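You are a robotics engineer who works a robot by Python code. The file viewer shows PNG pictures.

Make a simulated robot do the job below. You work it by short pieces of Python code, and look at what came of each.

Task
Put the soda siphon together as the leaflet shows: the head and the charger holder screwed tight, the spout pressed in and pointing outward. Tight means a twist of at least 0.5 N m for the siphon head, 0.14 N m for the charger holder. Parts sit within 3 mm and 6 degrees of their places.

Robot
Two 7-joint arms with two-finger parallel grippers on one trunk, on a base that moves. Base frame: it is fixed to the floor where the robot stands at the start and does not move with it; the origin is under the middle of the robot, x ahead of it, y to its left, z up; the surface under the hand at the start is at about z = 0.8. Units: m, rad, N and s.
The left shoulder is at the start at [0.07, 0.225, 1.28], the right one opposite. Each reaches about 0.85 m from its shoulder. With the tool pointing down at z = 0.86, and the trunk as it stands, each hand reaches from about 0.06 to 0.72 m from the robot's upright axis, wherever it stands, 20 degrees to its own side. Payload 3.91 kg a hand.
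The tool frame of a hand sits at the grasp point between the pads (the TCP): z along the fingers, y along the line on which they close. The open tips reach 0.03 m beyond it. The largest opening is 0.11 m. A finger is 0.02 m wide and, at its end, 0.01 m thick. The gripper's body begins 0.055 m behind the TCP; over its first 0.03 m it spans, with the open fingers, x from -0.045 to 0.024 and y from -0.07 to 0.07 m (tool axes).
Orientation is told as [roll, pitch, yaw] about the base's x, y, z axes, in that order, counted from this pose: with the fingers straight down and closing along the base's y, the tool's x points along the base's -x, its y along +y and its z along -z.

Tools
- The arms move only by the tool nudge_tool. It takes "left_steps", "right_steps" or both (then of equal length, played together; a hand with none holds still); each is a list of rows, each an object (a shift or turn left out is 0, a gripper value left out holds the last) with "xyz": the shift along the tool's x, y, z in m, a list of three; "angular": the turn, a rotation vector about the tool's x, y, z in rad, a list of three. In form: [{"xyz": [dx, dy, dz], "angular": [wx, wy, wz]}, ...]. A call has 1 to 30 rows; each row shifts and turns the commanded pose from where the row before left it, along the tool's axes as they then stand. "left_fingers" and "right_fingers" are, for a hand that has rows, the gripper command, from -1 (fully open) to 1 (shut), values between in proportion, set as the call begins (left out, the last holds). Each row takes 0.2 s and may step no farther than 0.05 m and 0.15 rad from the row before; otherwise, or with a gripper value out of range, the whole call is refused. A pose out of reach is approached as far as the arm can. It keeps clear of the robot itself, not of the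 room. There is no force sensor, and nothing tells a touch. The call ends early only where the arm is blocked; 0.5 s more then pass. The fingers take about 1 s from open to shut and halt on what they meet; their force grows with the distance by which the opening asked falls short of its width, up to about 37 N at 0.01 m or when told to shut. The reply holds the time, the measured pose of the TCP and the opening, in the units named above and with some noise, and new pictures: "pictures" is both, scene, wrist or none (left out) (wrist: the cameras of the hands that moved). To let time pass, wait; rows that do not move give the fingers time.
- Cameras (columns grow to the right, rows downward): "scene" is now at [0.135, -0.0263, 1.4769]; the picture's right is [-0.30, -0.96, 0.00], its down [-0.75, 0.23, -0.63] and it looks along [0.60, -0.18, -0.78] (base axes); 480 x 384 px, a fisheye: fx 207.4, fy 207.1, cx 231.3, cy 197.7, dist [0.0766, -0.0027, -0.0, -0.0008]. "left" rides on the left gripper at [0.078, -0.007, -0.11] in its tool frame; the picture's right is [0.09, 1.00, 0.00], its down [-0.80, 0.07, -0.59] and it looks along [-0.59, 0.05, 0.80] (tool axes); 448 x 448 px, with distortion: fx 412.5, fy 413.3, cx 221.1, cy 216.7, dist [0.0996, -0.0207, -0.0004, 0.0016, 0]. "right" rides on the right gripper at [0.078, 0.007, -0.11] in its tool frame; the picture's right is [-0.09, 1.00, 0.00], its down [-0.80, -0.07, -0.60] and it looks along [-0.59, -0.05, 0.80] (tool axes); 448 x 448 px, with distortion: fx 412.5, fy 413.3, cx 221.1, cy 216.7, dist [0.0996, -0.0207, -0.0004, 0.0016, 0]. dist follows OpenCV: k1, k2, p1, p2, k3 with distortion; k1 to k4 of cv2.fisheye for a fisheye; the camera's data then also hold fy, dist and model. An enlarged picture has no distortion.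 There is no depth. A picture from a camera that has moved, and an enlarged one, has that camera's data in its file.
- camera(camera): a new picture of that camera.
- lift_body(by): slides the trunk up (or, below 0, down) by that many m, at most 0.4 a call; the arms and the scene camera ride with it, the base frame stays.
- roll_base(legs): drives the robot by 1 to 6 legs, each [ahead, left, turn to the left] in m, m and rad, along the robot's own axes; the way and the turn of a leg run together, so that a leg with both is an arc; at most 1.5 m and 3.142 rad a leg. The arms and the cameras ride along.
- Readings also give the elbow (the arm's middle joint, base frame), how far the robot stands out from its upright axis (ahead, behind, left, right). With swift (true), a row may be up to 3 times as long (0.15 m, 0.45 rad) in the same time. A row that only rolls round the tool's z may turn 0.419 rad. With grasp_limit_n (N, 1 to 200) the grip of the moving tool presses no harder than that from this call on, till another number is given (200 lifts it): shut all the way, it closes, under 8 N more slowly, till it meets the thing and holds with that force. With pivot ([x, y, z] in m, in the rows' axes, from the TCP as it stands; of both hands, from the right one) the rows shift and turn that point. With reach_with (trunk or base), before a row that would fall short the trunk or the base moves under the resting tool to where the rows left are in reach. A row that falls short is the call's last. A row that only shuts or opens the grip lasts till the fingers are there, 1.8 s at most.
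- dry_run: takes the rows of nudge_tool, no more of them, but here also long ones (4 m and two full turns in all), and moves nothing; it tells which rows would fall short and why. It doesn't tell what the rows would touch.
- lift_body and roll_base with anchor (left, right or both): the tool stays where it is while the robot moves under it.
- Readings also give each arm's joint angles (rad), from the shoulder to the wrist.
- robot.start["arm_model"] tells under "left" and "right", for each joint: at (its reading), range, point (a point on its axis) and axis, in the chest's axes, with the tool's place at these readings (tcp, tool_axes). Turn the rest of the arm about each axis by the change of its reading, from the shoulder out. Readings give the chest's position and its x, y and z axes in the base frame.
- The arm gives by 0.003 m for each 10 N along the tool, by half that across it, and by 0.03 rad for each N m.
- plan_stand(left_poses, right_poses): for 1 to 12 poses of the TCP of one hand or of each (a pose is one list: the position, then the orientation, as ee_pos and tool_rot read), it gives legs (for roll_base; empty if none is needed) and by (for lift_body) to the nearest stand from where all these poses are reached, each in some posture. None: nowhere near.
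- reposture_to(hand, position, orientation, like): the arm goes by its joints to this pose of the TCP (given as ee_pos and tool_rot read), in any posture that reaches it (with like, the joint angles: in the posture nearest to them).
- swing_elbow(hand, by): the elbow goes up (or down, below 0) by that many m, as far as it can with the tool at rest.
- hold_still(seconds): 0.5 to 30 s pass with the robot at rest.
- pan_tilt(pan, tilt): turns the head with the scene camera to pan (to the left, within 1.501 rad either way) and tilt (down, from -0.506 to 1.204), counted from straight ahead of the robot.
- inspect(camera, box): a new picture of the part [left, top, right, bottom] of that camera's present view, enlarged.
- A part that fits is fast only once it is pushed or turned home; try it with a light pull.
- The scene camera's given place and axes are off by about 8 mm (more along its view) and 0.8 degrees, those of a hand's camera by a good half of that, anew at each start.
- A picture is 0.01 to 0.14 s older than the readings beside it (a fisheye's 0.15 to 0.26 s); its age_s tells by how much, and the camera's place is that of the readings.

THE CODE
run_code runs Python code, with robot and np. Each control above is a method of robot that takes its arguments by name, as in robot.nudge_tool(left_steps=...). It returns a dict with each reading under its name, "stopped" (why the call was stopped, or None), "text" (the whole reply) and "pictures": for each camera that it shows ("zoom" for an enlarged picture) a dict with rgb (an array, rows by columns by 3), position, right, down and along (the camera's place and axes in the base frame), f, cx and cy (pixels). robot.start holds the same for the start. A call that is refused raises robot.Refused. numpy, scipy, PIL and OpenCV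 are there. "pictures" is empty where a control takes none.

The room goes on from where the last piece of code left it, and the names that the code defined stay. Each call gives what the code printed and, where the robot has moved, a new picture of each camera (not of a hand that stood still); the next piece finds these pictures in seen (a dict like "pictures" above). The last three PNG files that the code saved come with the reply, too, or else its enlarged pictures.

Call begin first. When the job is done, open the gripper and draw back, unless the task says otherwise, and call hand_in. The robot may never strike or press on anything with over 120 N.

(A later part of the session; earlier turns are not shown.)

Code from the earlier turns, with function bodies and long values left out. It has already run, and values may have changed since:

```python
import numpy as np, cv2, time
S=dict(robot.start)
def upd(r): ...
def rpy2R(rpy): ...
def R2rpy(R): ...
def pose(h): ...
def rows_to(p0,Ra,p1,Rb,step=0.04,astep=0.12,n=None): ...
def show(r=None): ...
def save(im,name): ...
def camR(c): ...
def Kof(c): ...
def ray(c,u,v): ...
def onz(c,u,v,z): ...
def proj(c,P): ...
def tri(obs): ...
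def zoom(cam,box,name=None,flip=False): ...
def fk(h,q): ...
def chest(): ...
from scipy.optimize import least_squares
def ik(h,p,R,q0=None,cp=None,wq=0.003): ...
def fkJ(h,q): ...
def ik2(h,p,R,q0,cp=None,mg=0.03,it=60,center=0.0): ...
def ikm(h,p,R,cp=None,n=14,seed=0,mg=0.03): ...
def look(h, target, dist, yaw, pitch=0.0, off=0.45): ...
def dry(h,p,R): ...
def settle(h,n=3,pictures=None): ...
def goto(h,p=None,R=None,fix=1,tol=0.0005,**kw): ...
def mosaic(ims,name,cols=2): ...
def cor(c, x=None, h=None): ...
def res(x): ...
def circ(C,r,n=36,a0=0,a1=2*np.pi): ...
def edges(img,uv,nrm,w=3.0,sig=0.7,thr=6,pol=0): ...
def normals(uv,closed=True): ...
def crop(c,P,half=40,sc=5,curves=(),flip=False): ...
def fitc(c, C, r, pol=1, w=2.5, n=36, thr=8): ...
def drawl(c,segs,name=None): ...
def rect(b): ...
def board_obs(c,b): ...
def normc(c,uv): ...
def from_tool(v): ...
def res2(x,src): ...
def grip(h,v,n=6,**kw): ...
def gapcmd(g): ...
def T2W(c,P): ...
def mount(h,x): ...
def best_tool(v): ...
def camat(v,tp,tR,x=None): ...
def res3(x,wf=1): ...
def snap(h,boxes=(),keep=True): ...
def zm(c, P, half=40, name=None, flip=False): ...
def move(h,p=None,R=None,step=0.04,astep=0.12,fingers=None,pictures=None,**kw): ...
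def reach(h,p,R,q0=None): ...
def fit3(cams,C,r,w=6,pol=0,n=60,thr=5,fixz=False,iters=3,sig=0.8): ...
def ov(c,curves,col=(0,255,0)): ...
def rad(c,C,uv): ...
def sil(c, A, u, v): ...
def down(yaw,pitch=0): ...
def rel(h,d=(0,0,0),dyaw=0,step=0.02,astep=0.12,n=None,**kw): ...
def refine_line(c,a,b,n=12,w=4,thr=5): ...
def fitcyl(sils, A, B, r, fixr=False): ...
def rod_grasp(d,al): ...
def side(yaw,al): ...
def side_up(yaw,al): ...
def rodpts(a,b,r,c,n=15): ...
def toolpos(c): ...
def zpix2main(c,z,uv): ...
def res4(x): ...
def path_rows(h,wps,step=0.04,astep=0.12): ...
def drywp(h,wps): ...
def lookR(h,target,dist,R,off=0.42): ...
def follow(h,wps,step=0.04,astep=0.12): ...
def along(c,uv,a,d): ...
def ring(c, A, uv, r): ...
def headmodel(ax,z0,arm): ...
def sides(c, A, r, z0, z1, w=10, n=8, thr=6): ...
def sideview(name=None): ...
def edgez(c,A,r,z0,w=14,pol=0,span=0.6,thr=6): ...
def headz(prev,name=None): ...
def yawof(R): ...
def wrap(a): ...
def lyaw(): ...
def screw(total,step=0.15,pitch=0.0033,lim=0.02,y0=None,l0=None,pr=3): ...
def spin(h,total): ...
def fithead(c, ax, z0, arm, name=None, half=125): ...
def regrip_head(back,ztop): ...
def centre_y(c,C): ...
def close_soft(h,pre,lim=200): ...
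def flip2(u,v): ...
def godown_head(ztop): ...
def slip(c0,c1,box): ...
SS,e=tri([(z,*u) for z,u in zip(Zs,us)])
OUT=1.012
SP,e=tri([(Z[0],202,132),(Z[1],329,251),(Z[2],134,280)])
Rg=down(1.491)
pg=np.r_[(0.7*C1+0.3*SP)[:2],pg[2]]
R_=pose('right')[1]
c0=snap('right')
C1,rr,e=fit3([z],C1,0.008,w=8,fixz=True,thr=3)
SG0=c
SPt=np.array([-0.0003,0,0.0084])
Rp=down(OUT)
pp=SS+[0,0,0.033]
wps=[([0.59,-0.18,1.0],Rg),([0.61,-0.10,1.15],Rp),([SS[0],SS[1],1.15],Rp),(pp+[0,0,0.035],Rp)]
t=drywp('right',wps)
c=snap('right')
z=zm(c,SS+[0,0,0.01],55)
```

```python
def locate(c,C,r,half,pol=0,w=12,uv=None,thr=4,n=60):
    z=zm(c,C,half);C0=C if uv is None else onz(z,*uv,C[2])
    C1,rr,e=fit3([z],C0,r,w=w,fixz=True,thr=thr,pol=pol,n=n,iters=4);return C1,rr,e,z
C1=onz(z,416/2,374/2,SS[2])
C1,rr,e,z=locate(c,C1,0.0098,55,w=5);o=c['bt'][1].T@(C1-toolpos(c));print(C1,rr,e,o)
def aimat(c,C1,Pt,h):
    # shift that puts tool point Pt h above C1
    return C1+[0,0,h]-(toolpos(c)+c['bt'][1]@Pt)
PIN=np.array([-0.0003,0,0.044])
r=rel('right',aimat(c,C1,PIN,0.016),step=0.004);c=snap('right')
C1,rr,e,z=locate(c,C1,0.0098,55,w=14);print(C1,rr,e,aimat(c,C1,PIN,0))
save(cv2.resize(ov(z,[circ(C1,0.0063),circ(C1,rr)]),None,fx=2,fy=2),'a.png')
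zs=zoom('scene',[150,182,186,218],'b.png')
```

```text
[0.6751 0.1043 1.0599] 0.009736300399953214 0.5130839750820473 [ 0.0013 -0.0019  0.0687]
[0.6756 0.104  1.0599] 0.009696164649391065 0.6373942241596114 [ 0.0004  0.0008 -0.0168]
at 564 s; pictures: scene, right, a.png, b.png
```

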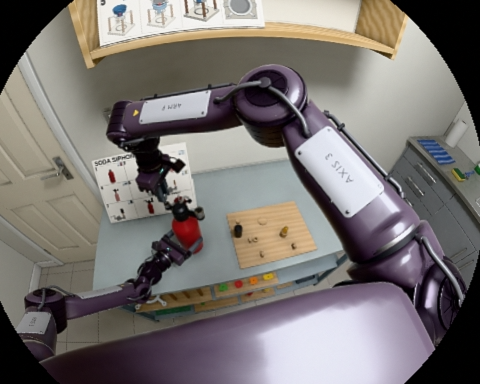

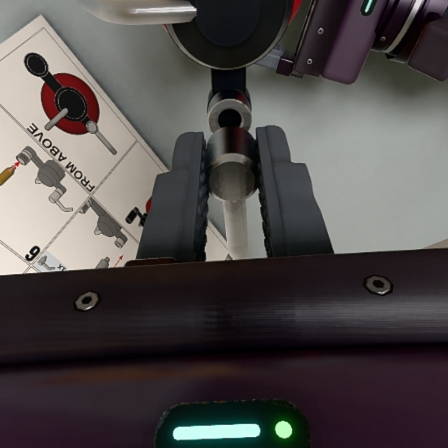

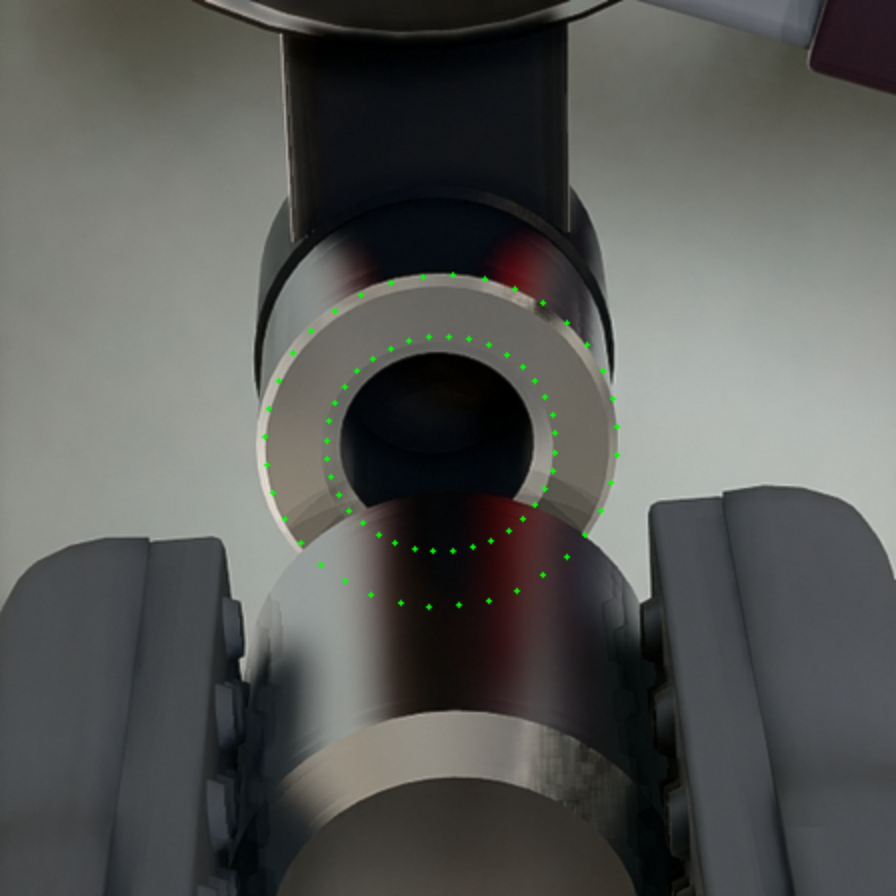

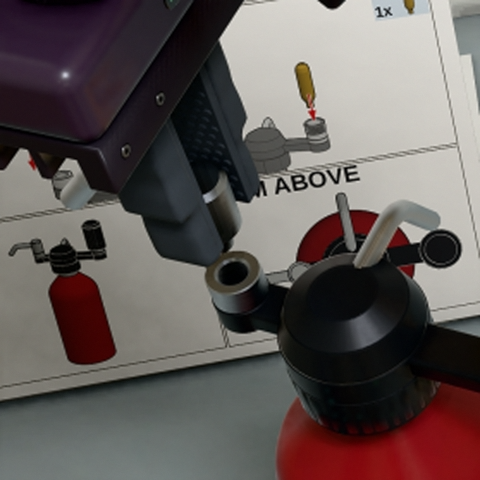

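```python
d=aimat(c,C1,PIN,0.002);d[:2]*=0.7
r=rel('right',d,step=0.003);c=snap('right')
z=zm(c,C1,45);print(aimat(c,C1,PIN,0))
a=np.arctan2(*(z['position']-C1)[[1,0]])
P=circ(C1,0.0097,25,a-1.2,a+1.2);uv=proj(z,P);e,ok=edges(z['rgb'],uv,normals(uv,False),12);pts=np.array([onz(z,*p,C1[2]) for p in e[ok]])
s=least_squares(lambda x:np.linalg.norm(pts[:,:2]-x,axis=1)-0.0097,C1[:2],loss='cauchy',f_scale=0.0002);C2=np.r_[s.x,C1[2]];print(C2,aimat(c,C2,PIN,0))
save(cv2.resize(ov(z,[circ(C2,0.0097),circ(toolpos(c)+c['bt'][1]@[-0.0003,0,0.033],0.0097)]),None,fx=2,fy=2),'a.png')
zs=zoom('scene',[150,182,186,218]);save(cv2.resize(zs['rgb'][150:350,130:330],None,fx=4,fy=4,interpolation=cv2.INTER_CUBIC),'b.png')
```

```text
[ 0.0016 -0.     -0.0005]
[0.6748 0.1044 1.0599] [ 0.0008  0.0004 -0.0005]
at 566 s; pictures: scene, right, a.png, b.png
```

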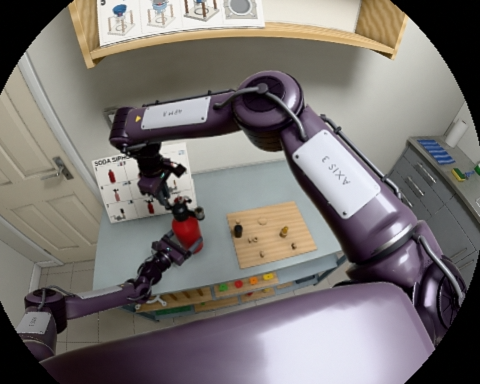

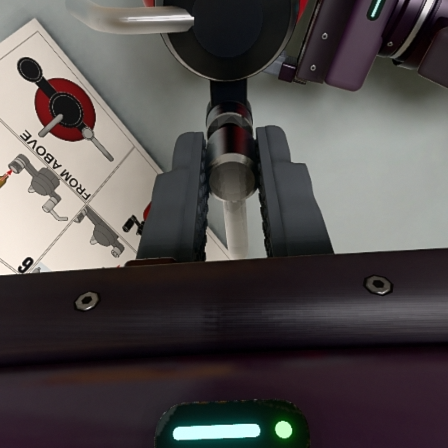

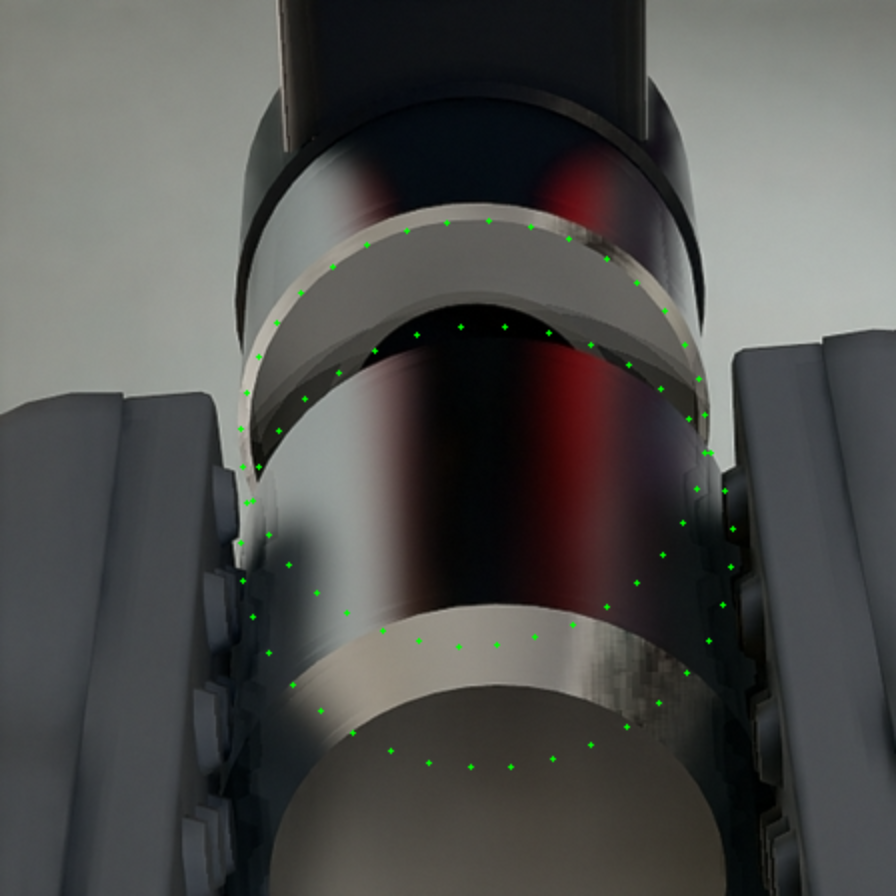

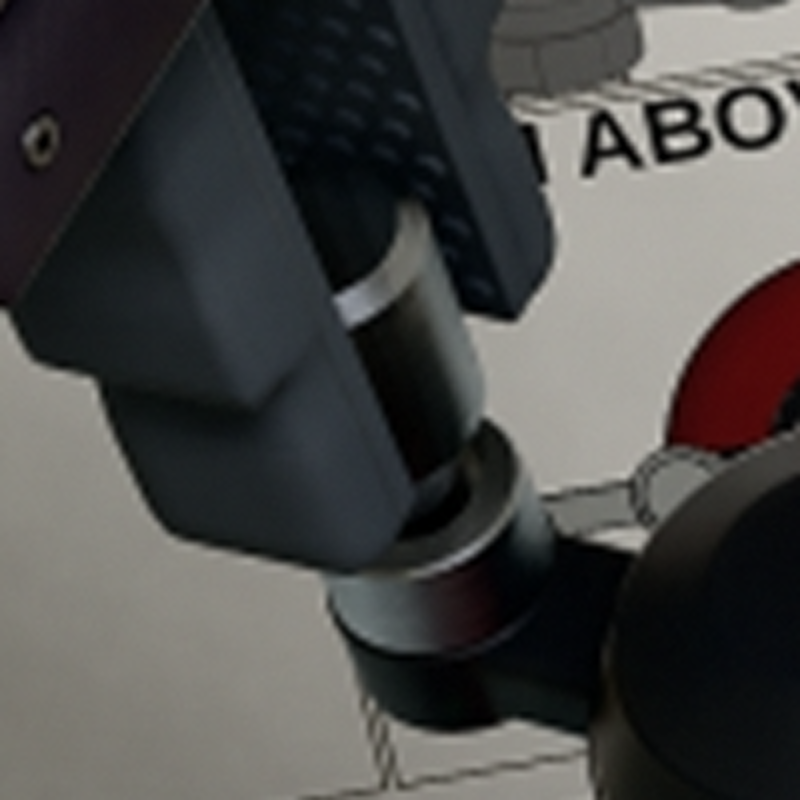

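```python
r=rel('right',[0.0003,-0.0004,0]);ims=[];zc=toolpos(c)[2]
for i in range(4):
    r=rel('right',[0,0,-0.003],step=0.0008);zc-=0.003;c=snap('right')
    print(round(zc,4),toolpos(c),'lagz',round(toolpos(c)[2]-zc,4),'gap to seat',round(toolpos(c)[2]-0.033-SS[2],4),R2rpy(c['bt'][1]),slip(SG0,c,(205,150,255,205)))
    z=zm(c,toolpos(c)-[0,0,0.033],45);ims.append(z['rgb'])
    if toolpos(c)[2]-zc>0.003:break
mosaic(ims,'a.png')
zs=zoom('scene',[150,182,186,218]);save(cv2.resize(zs['rgb'][150:350,130:330],None,fx=4,fy=4,interpolation=cv2.INTER_CUBIC),'b.png')
```

```text
1.1014 [0.6752 0.1045 1.1017] lagz 0.0003 gap to seat 0.0088 [0.0031 0.0009 1.0168] (0, 1, 0.73)
1.0984 [0.6766 0.1035 1.1019] lagz 0.0035 gap to seat 0.009 [0.0052 0.0016 1.0154] (0, 0, 0.72)
at 570 s; pictures: scene, a.png, b.png
```

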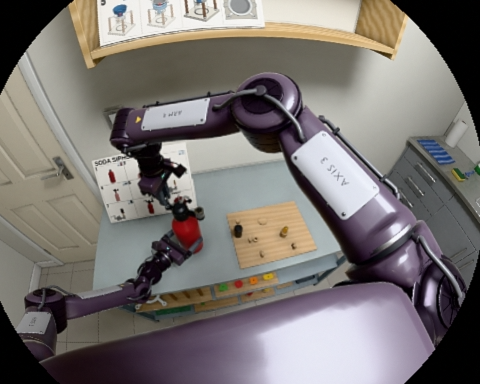

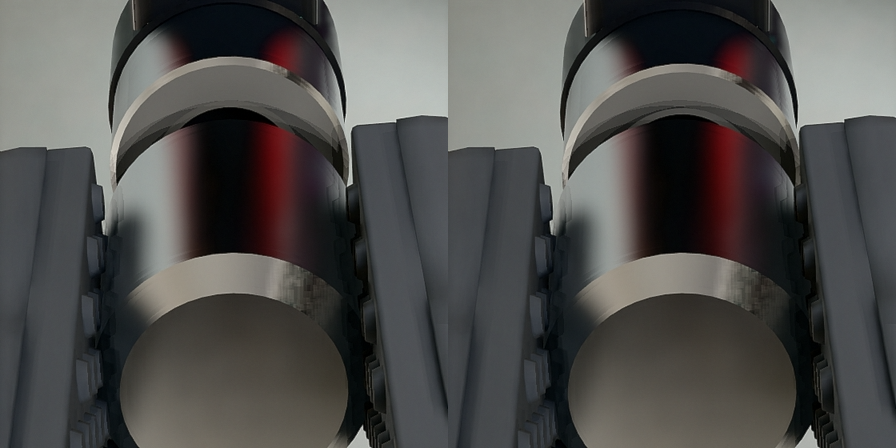

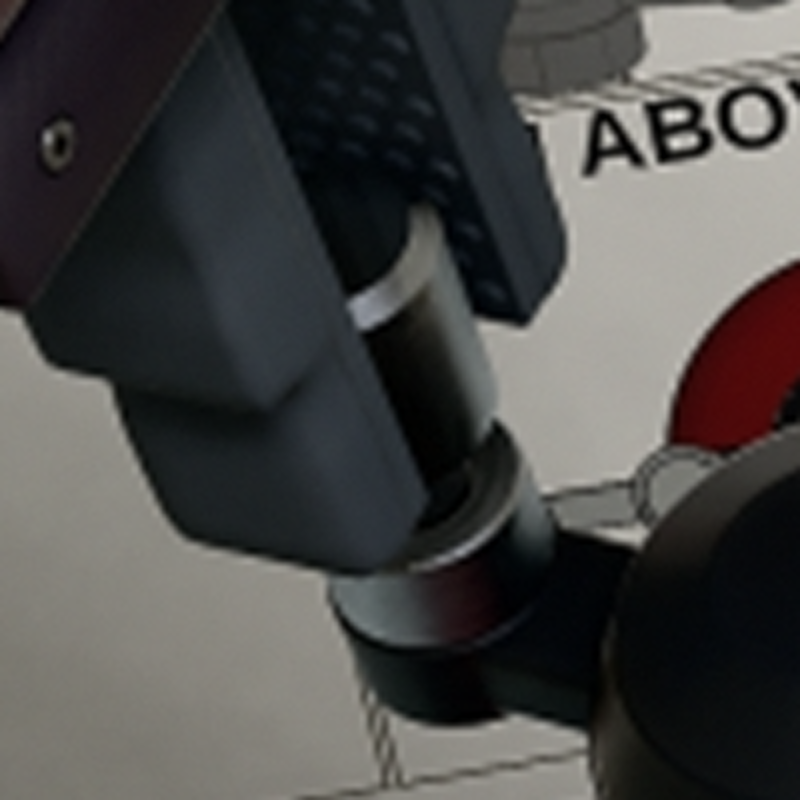

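```python
ims=[]
for i in range(8):
    r=rel('right',[0,0,-0.002],step=0.0007);zc-=0.002;c=snap('right');gs=toolpos(c)[2]-0.033-SS[2];lag=toolpos(c)[2]-zc
    sl_=slip(SG0,c,(205,150,255,205))
    print(round(zc,4),toolpos(c),'lagz',round(lag,4),'gap to seat',round(gs,4),R2rpy(c['bt'][1]),sl_,S['left_ee_pos'])
    z=zm(c,toolpos(c)-[0,0,0.033],45);ims.append(z['rgb'])
    if lag>0.011 or gs<0.0012 or abs(sl_[1])>3 or r['stopped']:break
mosaic(ims[-4:],'a.png')
zs=zoom('scene',[150,182,186,218]);save(cv2.resize(zs['rgb'][150:350,130:330],None,fx=4,fy=4,interpolation=cv2.INTER_CUBIC),'b.png')
```

```text
1.0964 [0.6767 0.1032 1.0973] lagz 0.0009 gap to seat 0.0044 [ 0.0034 -0.0004  1.0154] (0, 1, 0.72) [0.6401, 0.0773, 0.8873]
1.0944 [0.6761 0.1028 1.0952] lagz 0.0008 gap to seat 0.0023 [0.004  0.0007 1.0144] (0, 1, 0.72) [0.6401, 0.0773, 0.8872]
1.0924 [0.6756 0.1029 1.0936] lagz 0.0012 gap to seat 0.0007 [0.0051 0.0004 1.0155] (0, 1, 0.72) [0.6401, 0.0773, 0.8872]
at 574 s; pictures: scene, right, a.png, b.png
```

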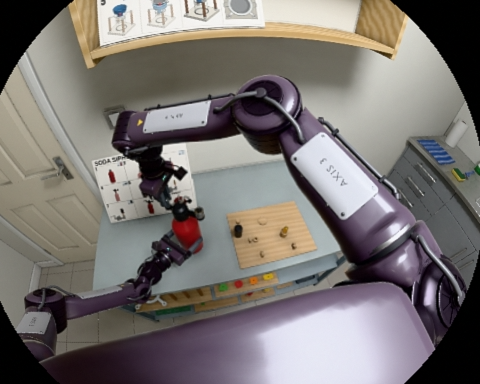

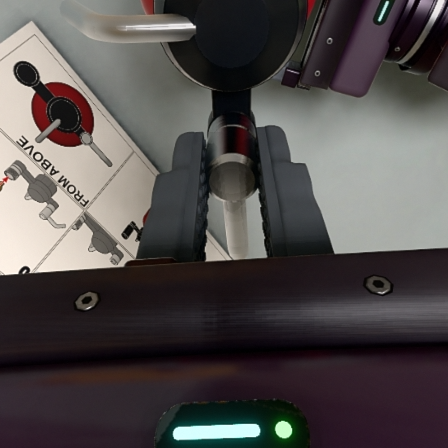

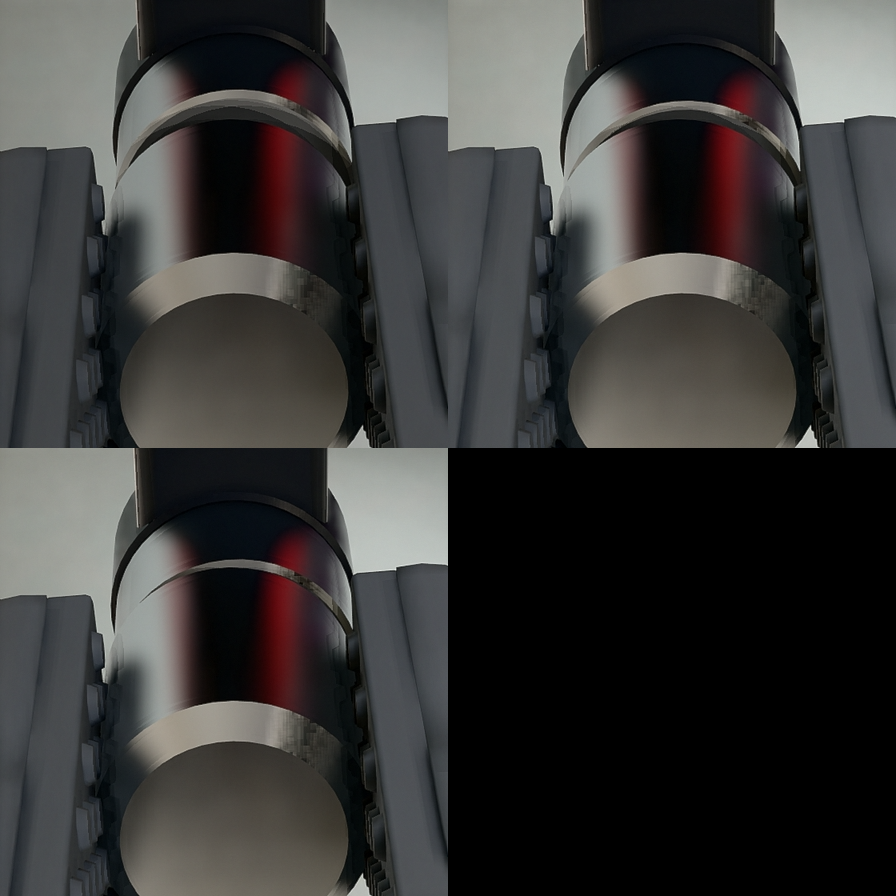

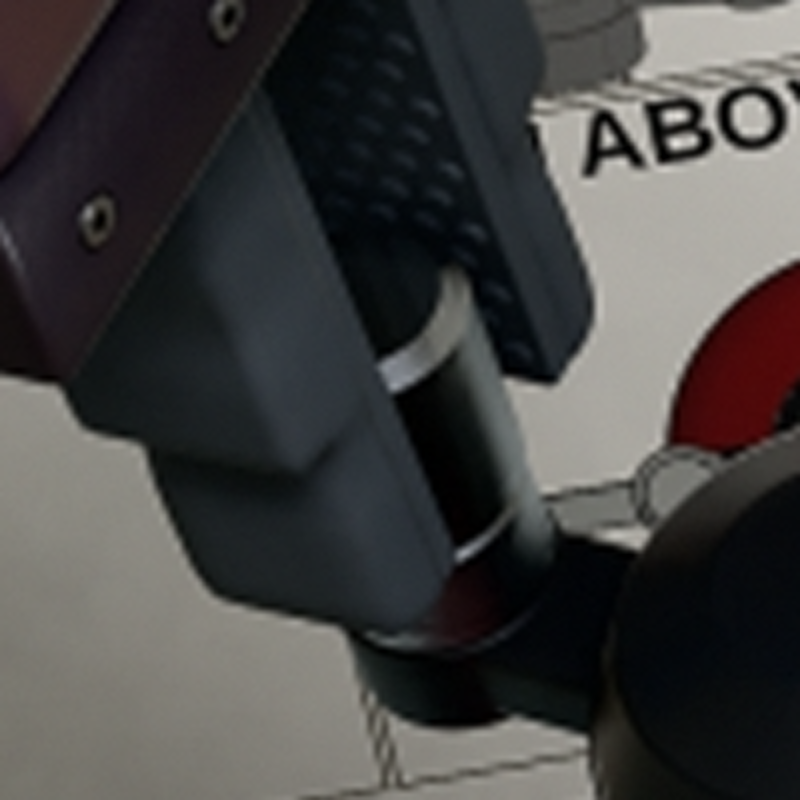

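```python
ims=[]
for i in range(7):
    r=rel('right',[0,0,-0.002],step=0.0007);zc-=0.002;c=snap('right');gs=toolpos(c)[2]-0.033-SS[2];lag=toolpos(c)[2]-zc
    sl_=slip(SG0,c,(205,150,255,205))
    print(round(zc,4),toolpos(c),'lagz',round(lag,4),'gap to seat',round(gs,4),R2rpy(c['bt'][1]),sl_,S['left_ee_pos'])
    z=zm(c,toolpos(c)-[0,0,0.033],45);ims.append(z['rgb'])
    if lag>0.0095 or abs(sl_[1])>3 or r['stopped']:break
mosaic(ims[-6:],'a.png',3)
```

```text
1.0904 [0.6759 0.1037 1.0919] lagz 0.0016 gap to seat -0.0009 [0.0041 0.0042 1.0163] (0, 1, 0.68) [0.6402, 0.0772, 0.8873]
1.0884 [0.6759 0.1038 1.0919] lagz 0.0035 gap to seat -0.001 [0.0042 0.0034 1.0162] (0, 1, 0.68) [0.6402, 0.0773, 0.8873]
1.0864 [0.6759 0.1038 1.0919] lagz 0.0055 gap to seat -0.001 [0.0042 0.0031 1.016 ] (0, 1, 0.67) [0.6402, 0.0773, 0.8872]
1.0844 [0.6759 0.1038 1.0918] lagz 0.0074 gap to seat -0.0011 [0.0029 0.0032 1.0157] (0, 1, 0.67) [0.6402, 0.0773, 0.8872]
1.0824 [0.6759 0.1031 1.0918] lagz 0.0094 gap to seat -0.0011 [0.0028 0.0009 1.0153] (0, 1, 0.66) [0.6401, 0.0773, 0.8872]
1.0804 [0.6762 0.1038 1.0913] lagz 0.0109 gap to seat -0.0016 [ 0.0004 -0.0029  1.0141] (0, 3, 0.59) [0.6402, 0.0773, 0.8873]
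at 581 s; pictures: scene, a.png
```

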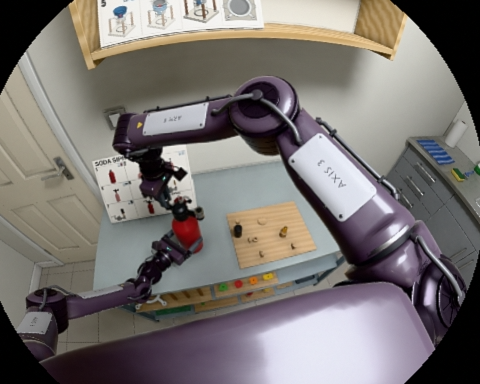

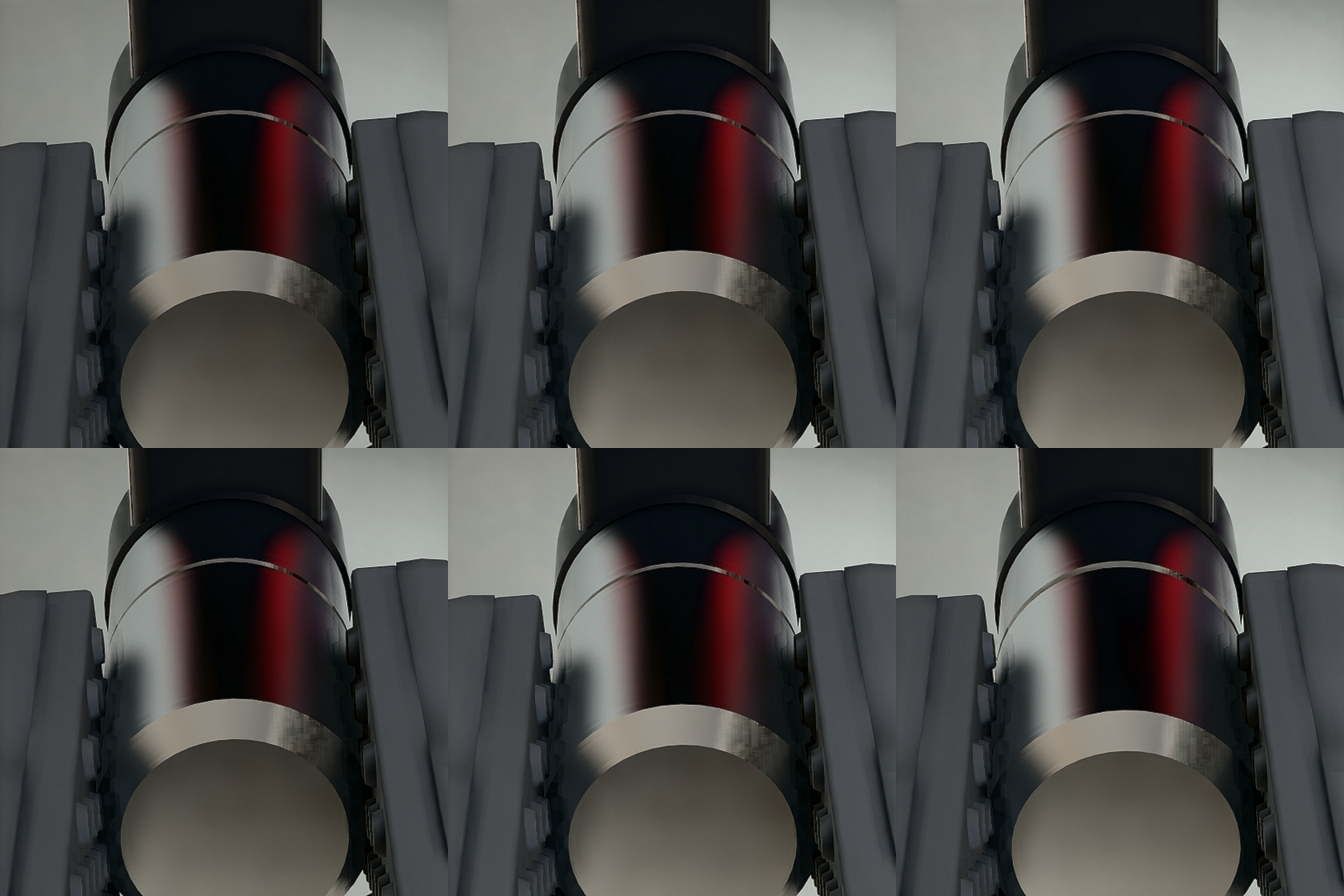

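```python
ims=[]
for dz in(0.0095,0.0014,0.001,0.001):
    r=rel('right',[0,0,dz],step=0.002);zc+=dz;c=snap('right');lag=toolpos(c)[2]-zc
    print(round(zc,4),toolpos(c),'lagz',round(lag,4),R2rpy(c['bt'][1]),S['left_ee_pos'])
    z=zm(c,toolpos(c)-[0,0,0.033],45);ims.append(z['rgb'])
mosaic(ims,'a.png',2)
```

```text
1.0899 [0.6762 0.1037 1.0917] lagz 0.0018 [ 0.0012 -0.0011  1.0157] [0.6402, 0.0772, 0.8873]
1.0913 [0.677  0.103  1.0925] lagz 0.0013 [ 0.004  -0.001   1.0144] [0.6404, 0.0771, 0.8875]
1.0923 [0.6765 0.103  1.0924] lagz 0.0001 [ 0.0056 -0.0003  1.0169] [0.6402, 0.0771, 0.8873]
1.0933 [0.6765 0.1018 1.0938] lagz 0.0005 [ 0.0046 -0.0003  1.0165] [0.6402, 0.077, 0.8874]
at 586 s; pictures: scene, a.png
```

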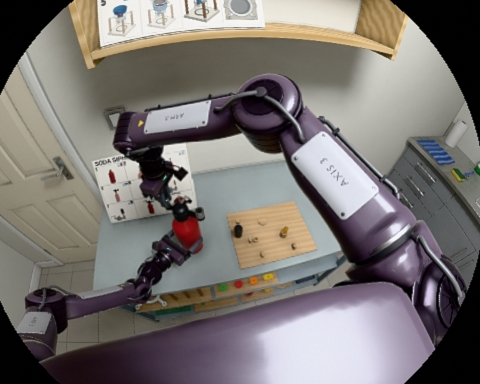

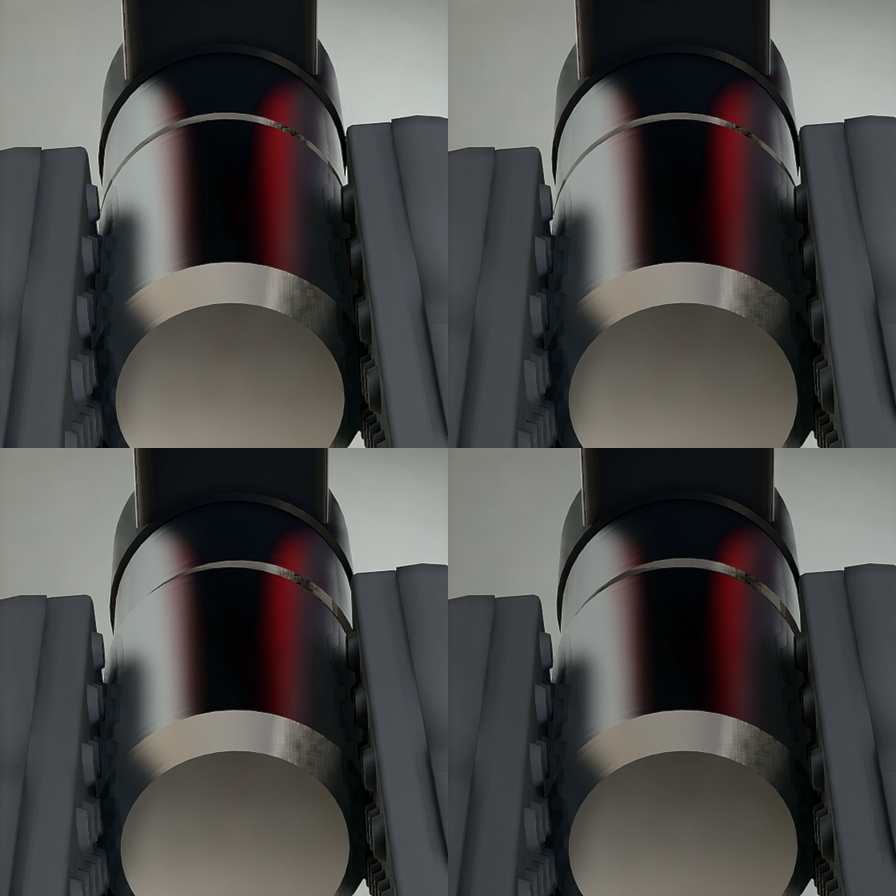

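```python
ims=[]
for dz in(0.001,0.001,0.001):
    r=rel('right',[0,0,dz],step=0.002);zc+=dz;c=snap('right');lag=toolpos(c)[2]-zc
    print(round(zc,4),toolpos(c),'lagz',round(lag,4),R2rpy(c['bt'][1]),S['left_ee_pos'])
    z=zm(c,toolpos(c)-[0,0,0.033],45);ims.append(z['rgb'])
mosaic(ims,'a.png',3)
zs=zoom('scene',[150,182,186,218]);save(cv2.resize(zs['rgb'][150:350,130:330],None,fx=4,fy=4,interpolation=cv2.INTER_CUBIC),'b.png')
```

```text
1.0943 [0.6766 0.103  1.0948] lagz 0.0006 [0.0055 0.0001 1.0163] [0.6402, 0.0771, 0.8873]
1.0953 [0.6762 0.1026 1.095 ] lagz -0.0003 [0.004  0.0005 1.0163] [0.6402, 0.0772, 0.8873]
1.0963 [0.6761 0.1027 1.0965] lagz 0.0002 [0.0056 0.0004 1.0159] [0.6402, 0.0771, 0.8873]
at 589 s; pictures: scene, right, a.png, b.png
```

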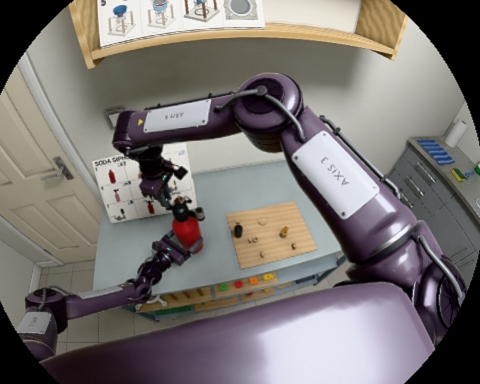

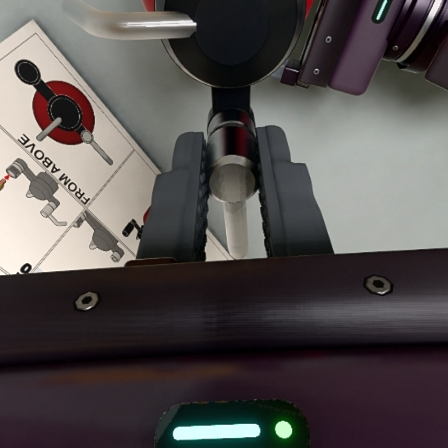

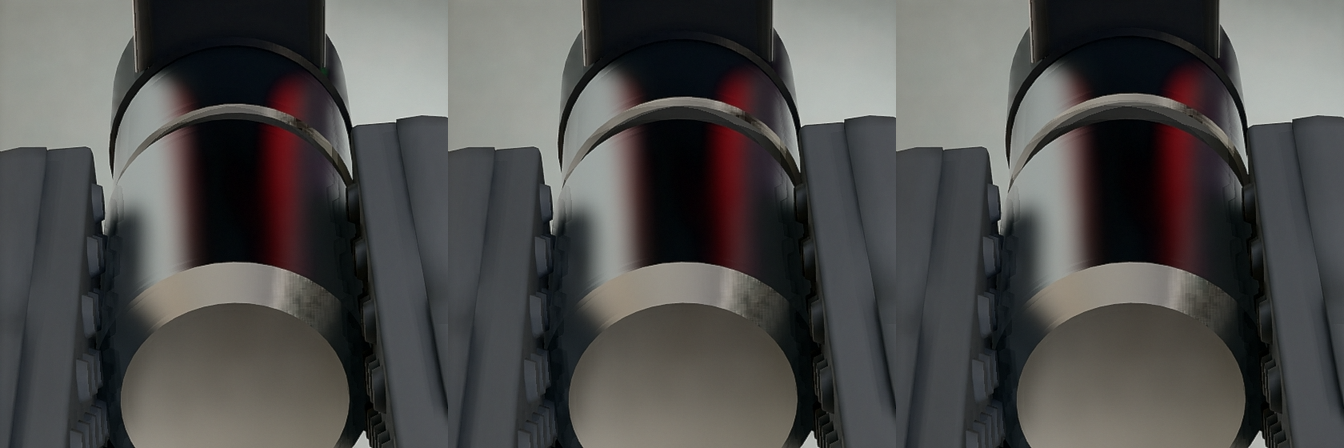

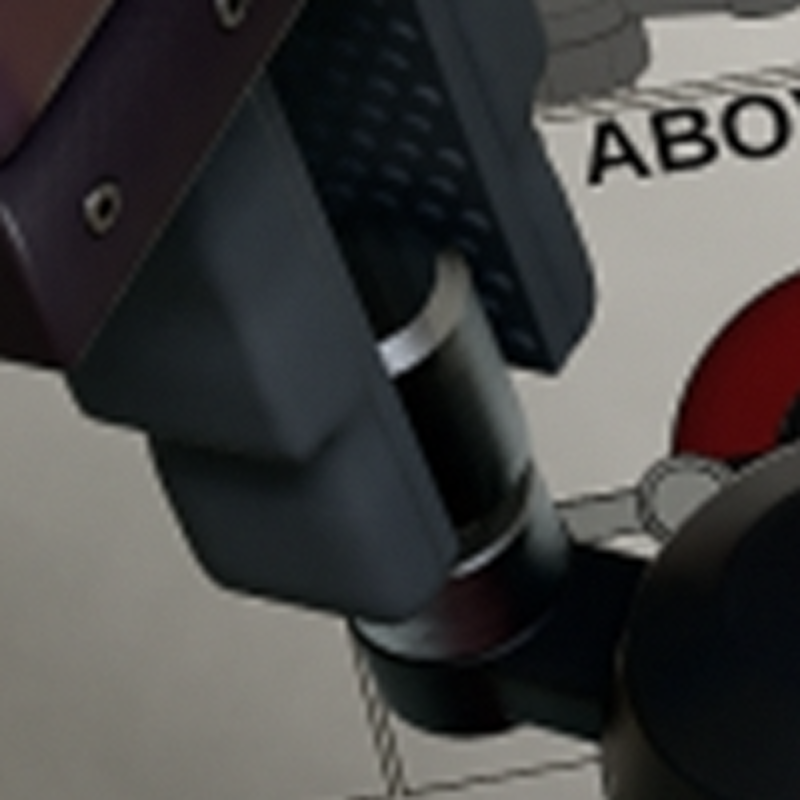

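```python
z0=zm(c,toolpos(c)-[0,0,0.033],45)
print(grip('right',gapcmd(0.032),8));c=snap('right')
z=zm(c,toolpos(c)-[0,0,0.033],45)
mosaic([z0['rgb'],z['rgb']],'a.png');show()
zs=zoom('scene',[150,182,186,218]);save(cv2.resize(zs['rgb'][150:350,130:330],None,fx=4,fy=4,interpolation=cv2.INTER_CUBIC),'b.png')
```

```text
0.0322
left [0.6401, 0.0772, 0.8872] [0.002, 1.419, 2.274] gap 0.0934 q [0.733, 0.564, -1.902, 1.213, 0.738, 0.218, -2.016]
right [0.6771, 0.1022, 1.0967] [0.005, 0.0, 1.008] gap 0.0322 q [1.836, -0.188, -2.1, 0.995, -1.208, 0.529, 1.773]
t 591.7 stopped None
at 592 s; pictures: scene, right, a.png, b.png
```

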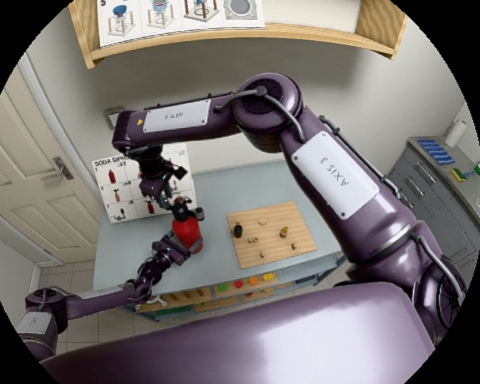

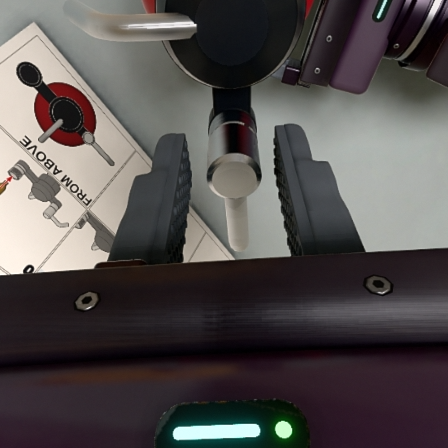

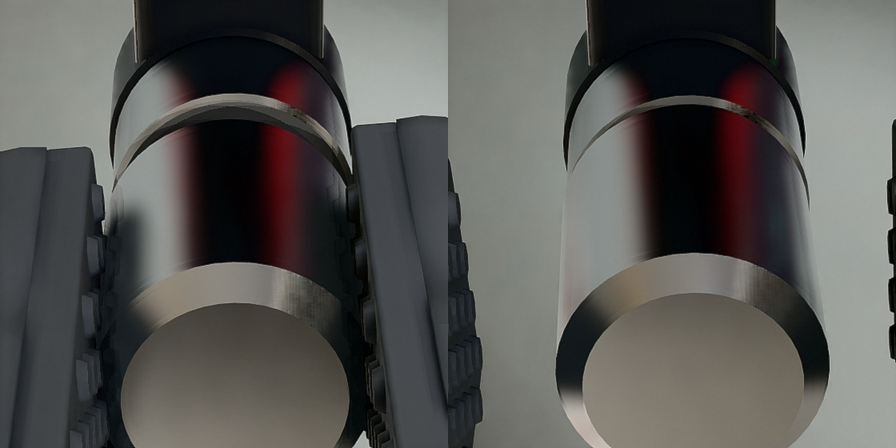

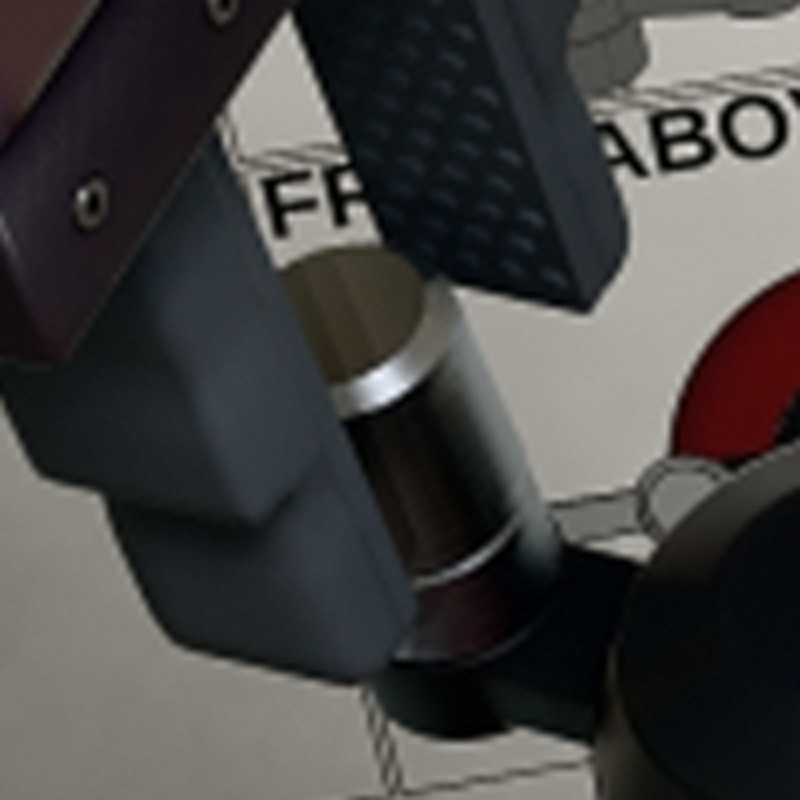

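```python
SS=np.array([0.6755,0.104,1.0599])
rel('right',[0,0,0.05],step=0.012);grip('right',-1,3)
pS,RS=look('right',SS+[0,0,0.005],0.27,2.45,-1.0,0.42);print(pS,reach('right',pS,RS))
pS2,RS2=look('right',SS+[0,0,0.005],0.29,1.9,-1.05,0.42);print(pS2,reach('right',pS2,RS2))
pS3,RS3=look('right',SS+[0,0,0.005],0.27,0.0,-0.95,0.42);print(pS3,reach('right',pS3,RS3))
print(drywp('right',[([0.66,0.05,1.17],down(1.7,-0.2)),(pS2,RS2)]))
```

```text
[0.7748 0.0169 1.1116] (np.float64(0.0526), array([ 1.55,  0.04, -2.37,  0.44, -0.  ,  1.72,  0.93]))
[ 0.721  -0.0433  1.107 ] (np.float64(0.0001), array([ 1.58,  0.45, -2.07,  0.92, -0.51,  1.28,  0.75]))
[0.546  0.1078 1.1182] (np.float64(0.0001), array([ 0.47,  0.02, -0.97,  1.96, -1.35, -1.96,  2.25]))
every row is in reach
at 595 s; pictures: scene, right
```

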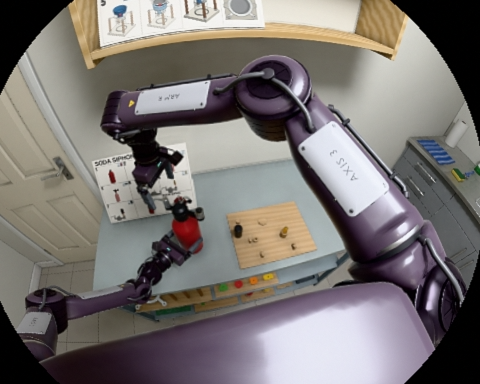

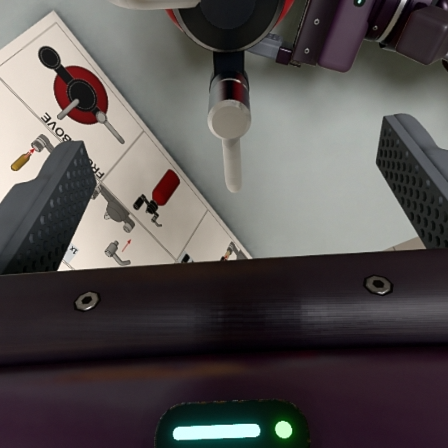

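```python
def spoutside(name):
    print(follow('right',[([0.66,0.05,1.17],down(1.7,-0.2)),(pS2,RS2)]))
    c=snap('right');z=zm(c,SS+[0,0,0.008],37)
    save(cv2.resize(z['rgb'][::-1,::-1],None,fx=2,fy=2,interpolation=cv2.INTER_CUBIC),name);return c,z
cS1,zS1=spoutside('a.png')
```

```text
True
at 600 s; pictures: scene, right, a.png
```

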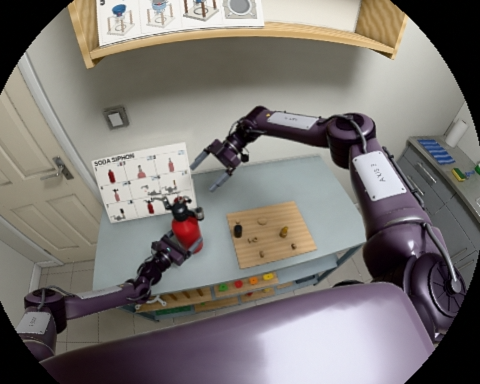

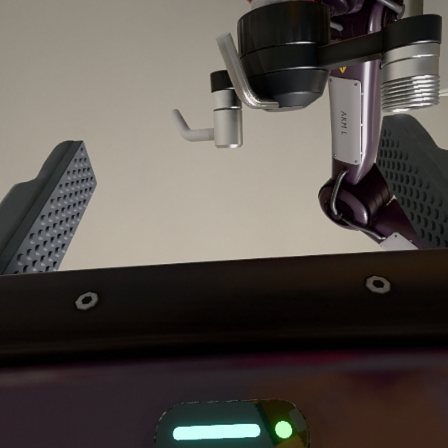

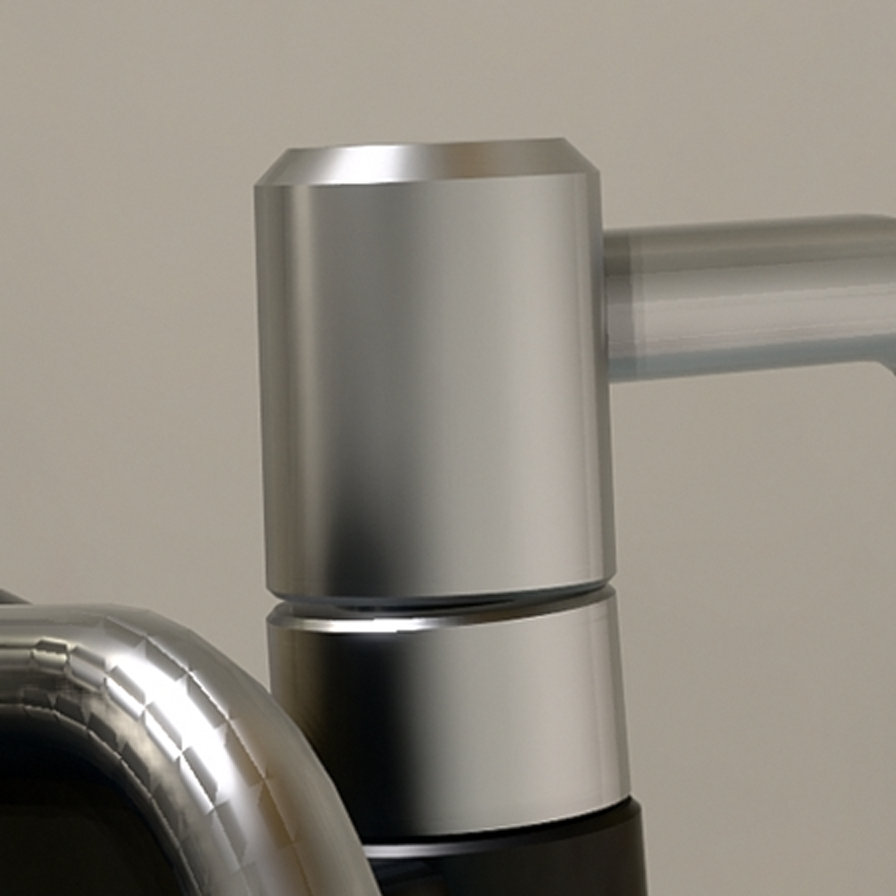

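```python
print(follow('right',[([0.66,0.05,1.17],down(1.7,-0.2)),([SS[0],SS[1],1.15],Rp)]))
grip('right',1,6,grasp_limit_n=200)
c=snap('right');ST_=SS+[0,0,0.0245]
C1,rr,e,z=locate(c,ST_,0.008,45,w=25);print(C1,rr,e,toolpos(c),R2rpy(c['bt'][1]))
save(cv2.resize(ov(z,[circ(C1,0.008),circ(SS,0.0099)]),None,fx=2,fy=2),'a.png')
```

```text
True
[0.6755 0.1037 1.0844] 0.008163891591823543 2.562700205141951 [0.6758 0.1045 1.1484] [0.0038 0.0024 1.0142]
at 607 s; pictures: scene, right, a.png
```

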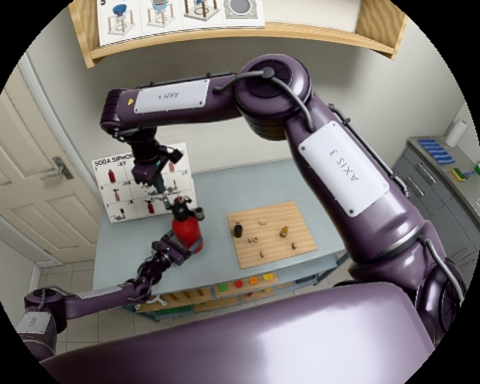

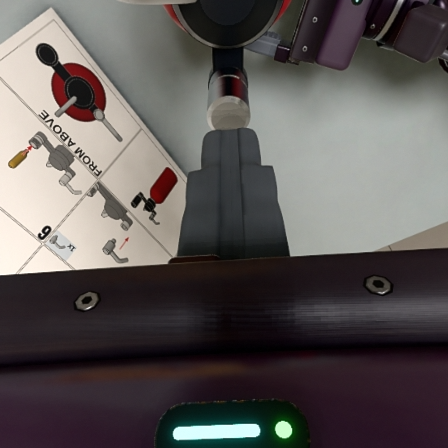

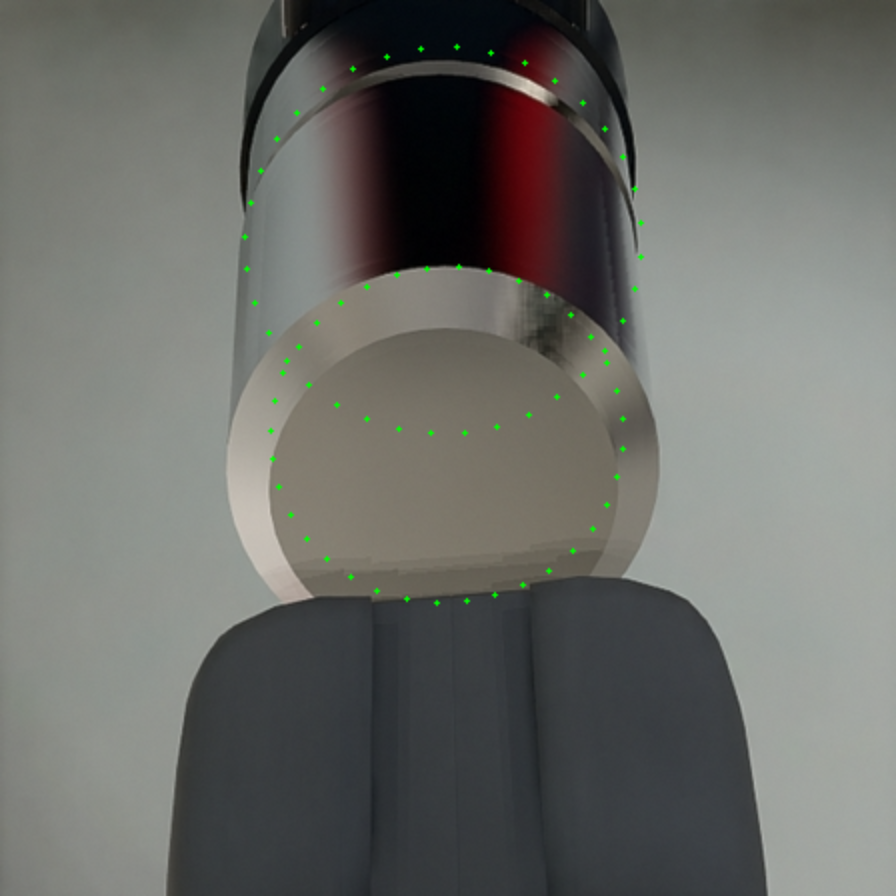

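```python
r=rel('right',[0,0,1.120-toolpos(c)[2]],step=0.006);c=snap('right');zc=toolpos(c)[2];print(toolpos(c))
def jview(c): return zm(c,SS+[0,0,0.006],40)['rgb']
ims=[jview(c)]
def press(F,dz=0.003):
    global zc,c
    for i in range(14):
        r=rel('right',[0,0,-dz],step=0.001);zc-=dz;c=snap('right');lag=toolpos(c)[2]-zc
        print(round(zc,4),toolpos(c),'N',round(lag/0.0003),R2rpy(c['bt'][1]),S['left_ee_pos'])
        if lag/0.0003>F-4 or r['stopped']:break
press(25);ims.append(jview(c))
r=rel('right',[0,0,1.120-zc],step=0.002);zc=1.120;c=snap('right');print(toolpos(c));ims.append(jview(c))
mosaic(ims,'a.png',3)
```

```text
[0.6765 0.1055 1.1196]
1.1166 [0.6766 0.104  1.1187] N 7 [0.0038 0.0016 1.0147] [0.64, 0.0774, 0.8872]
1.1136 [0.6751 0.1037 1.1149] N 4 [0.0031 0.0017 1.0143] [0.64, 0.0774, 0.8872]
1.1106 [0.6753 0.1038 1.1149] N 14 [0.0028 0.0015 1.0138] [0.6401, 0.0775, 0.8872]
1.1076 [0.6755 0.1039 1.1146] N 24 [ 0.     -0.0004  1.0134] [0.64, 0.0775, 0.8872]
[0.6768 0.1033 1.1211]
at 616 s; pictures: scene, right, a.png
```

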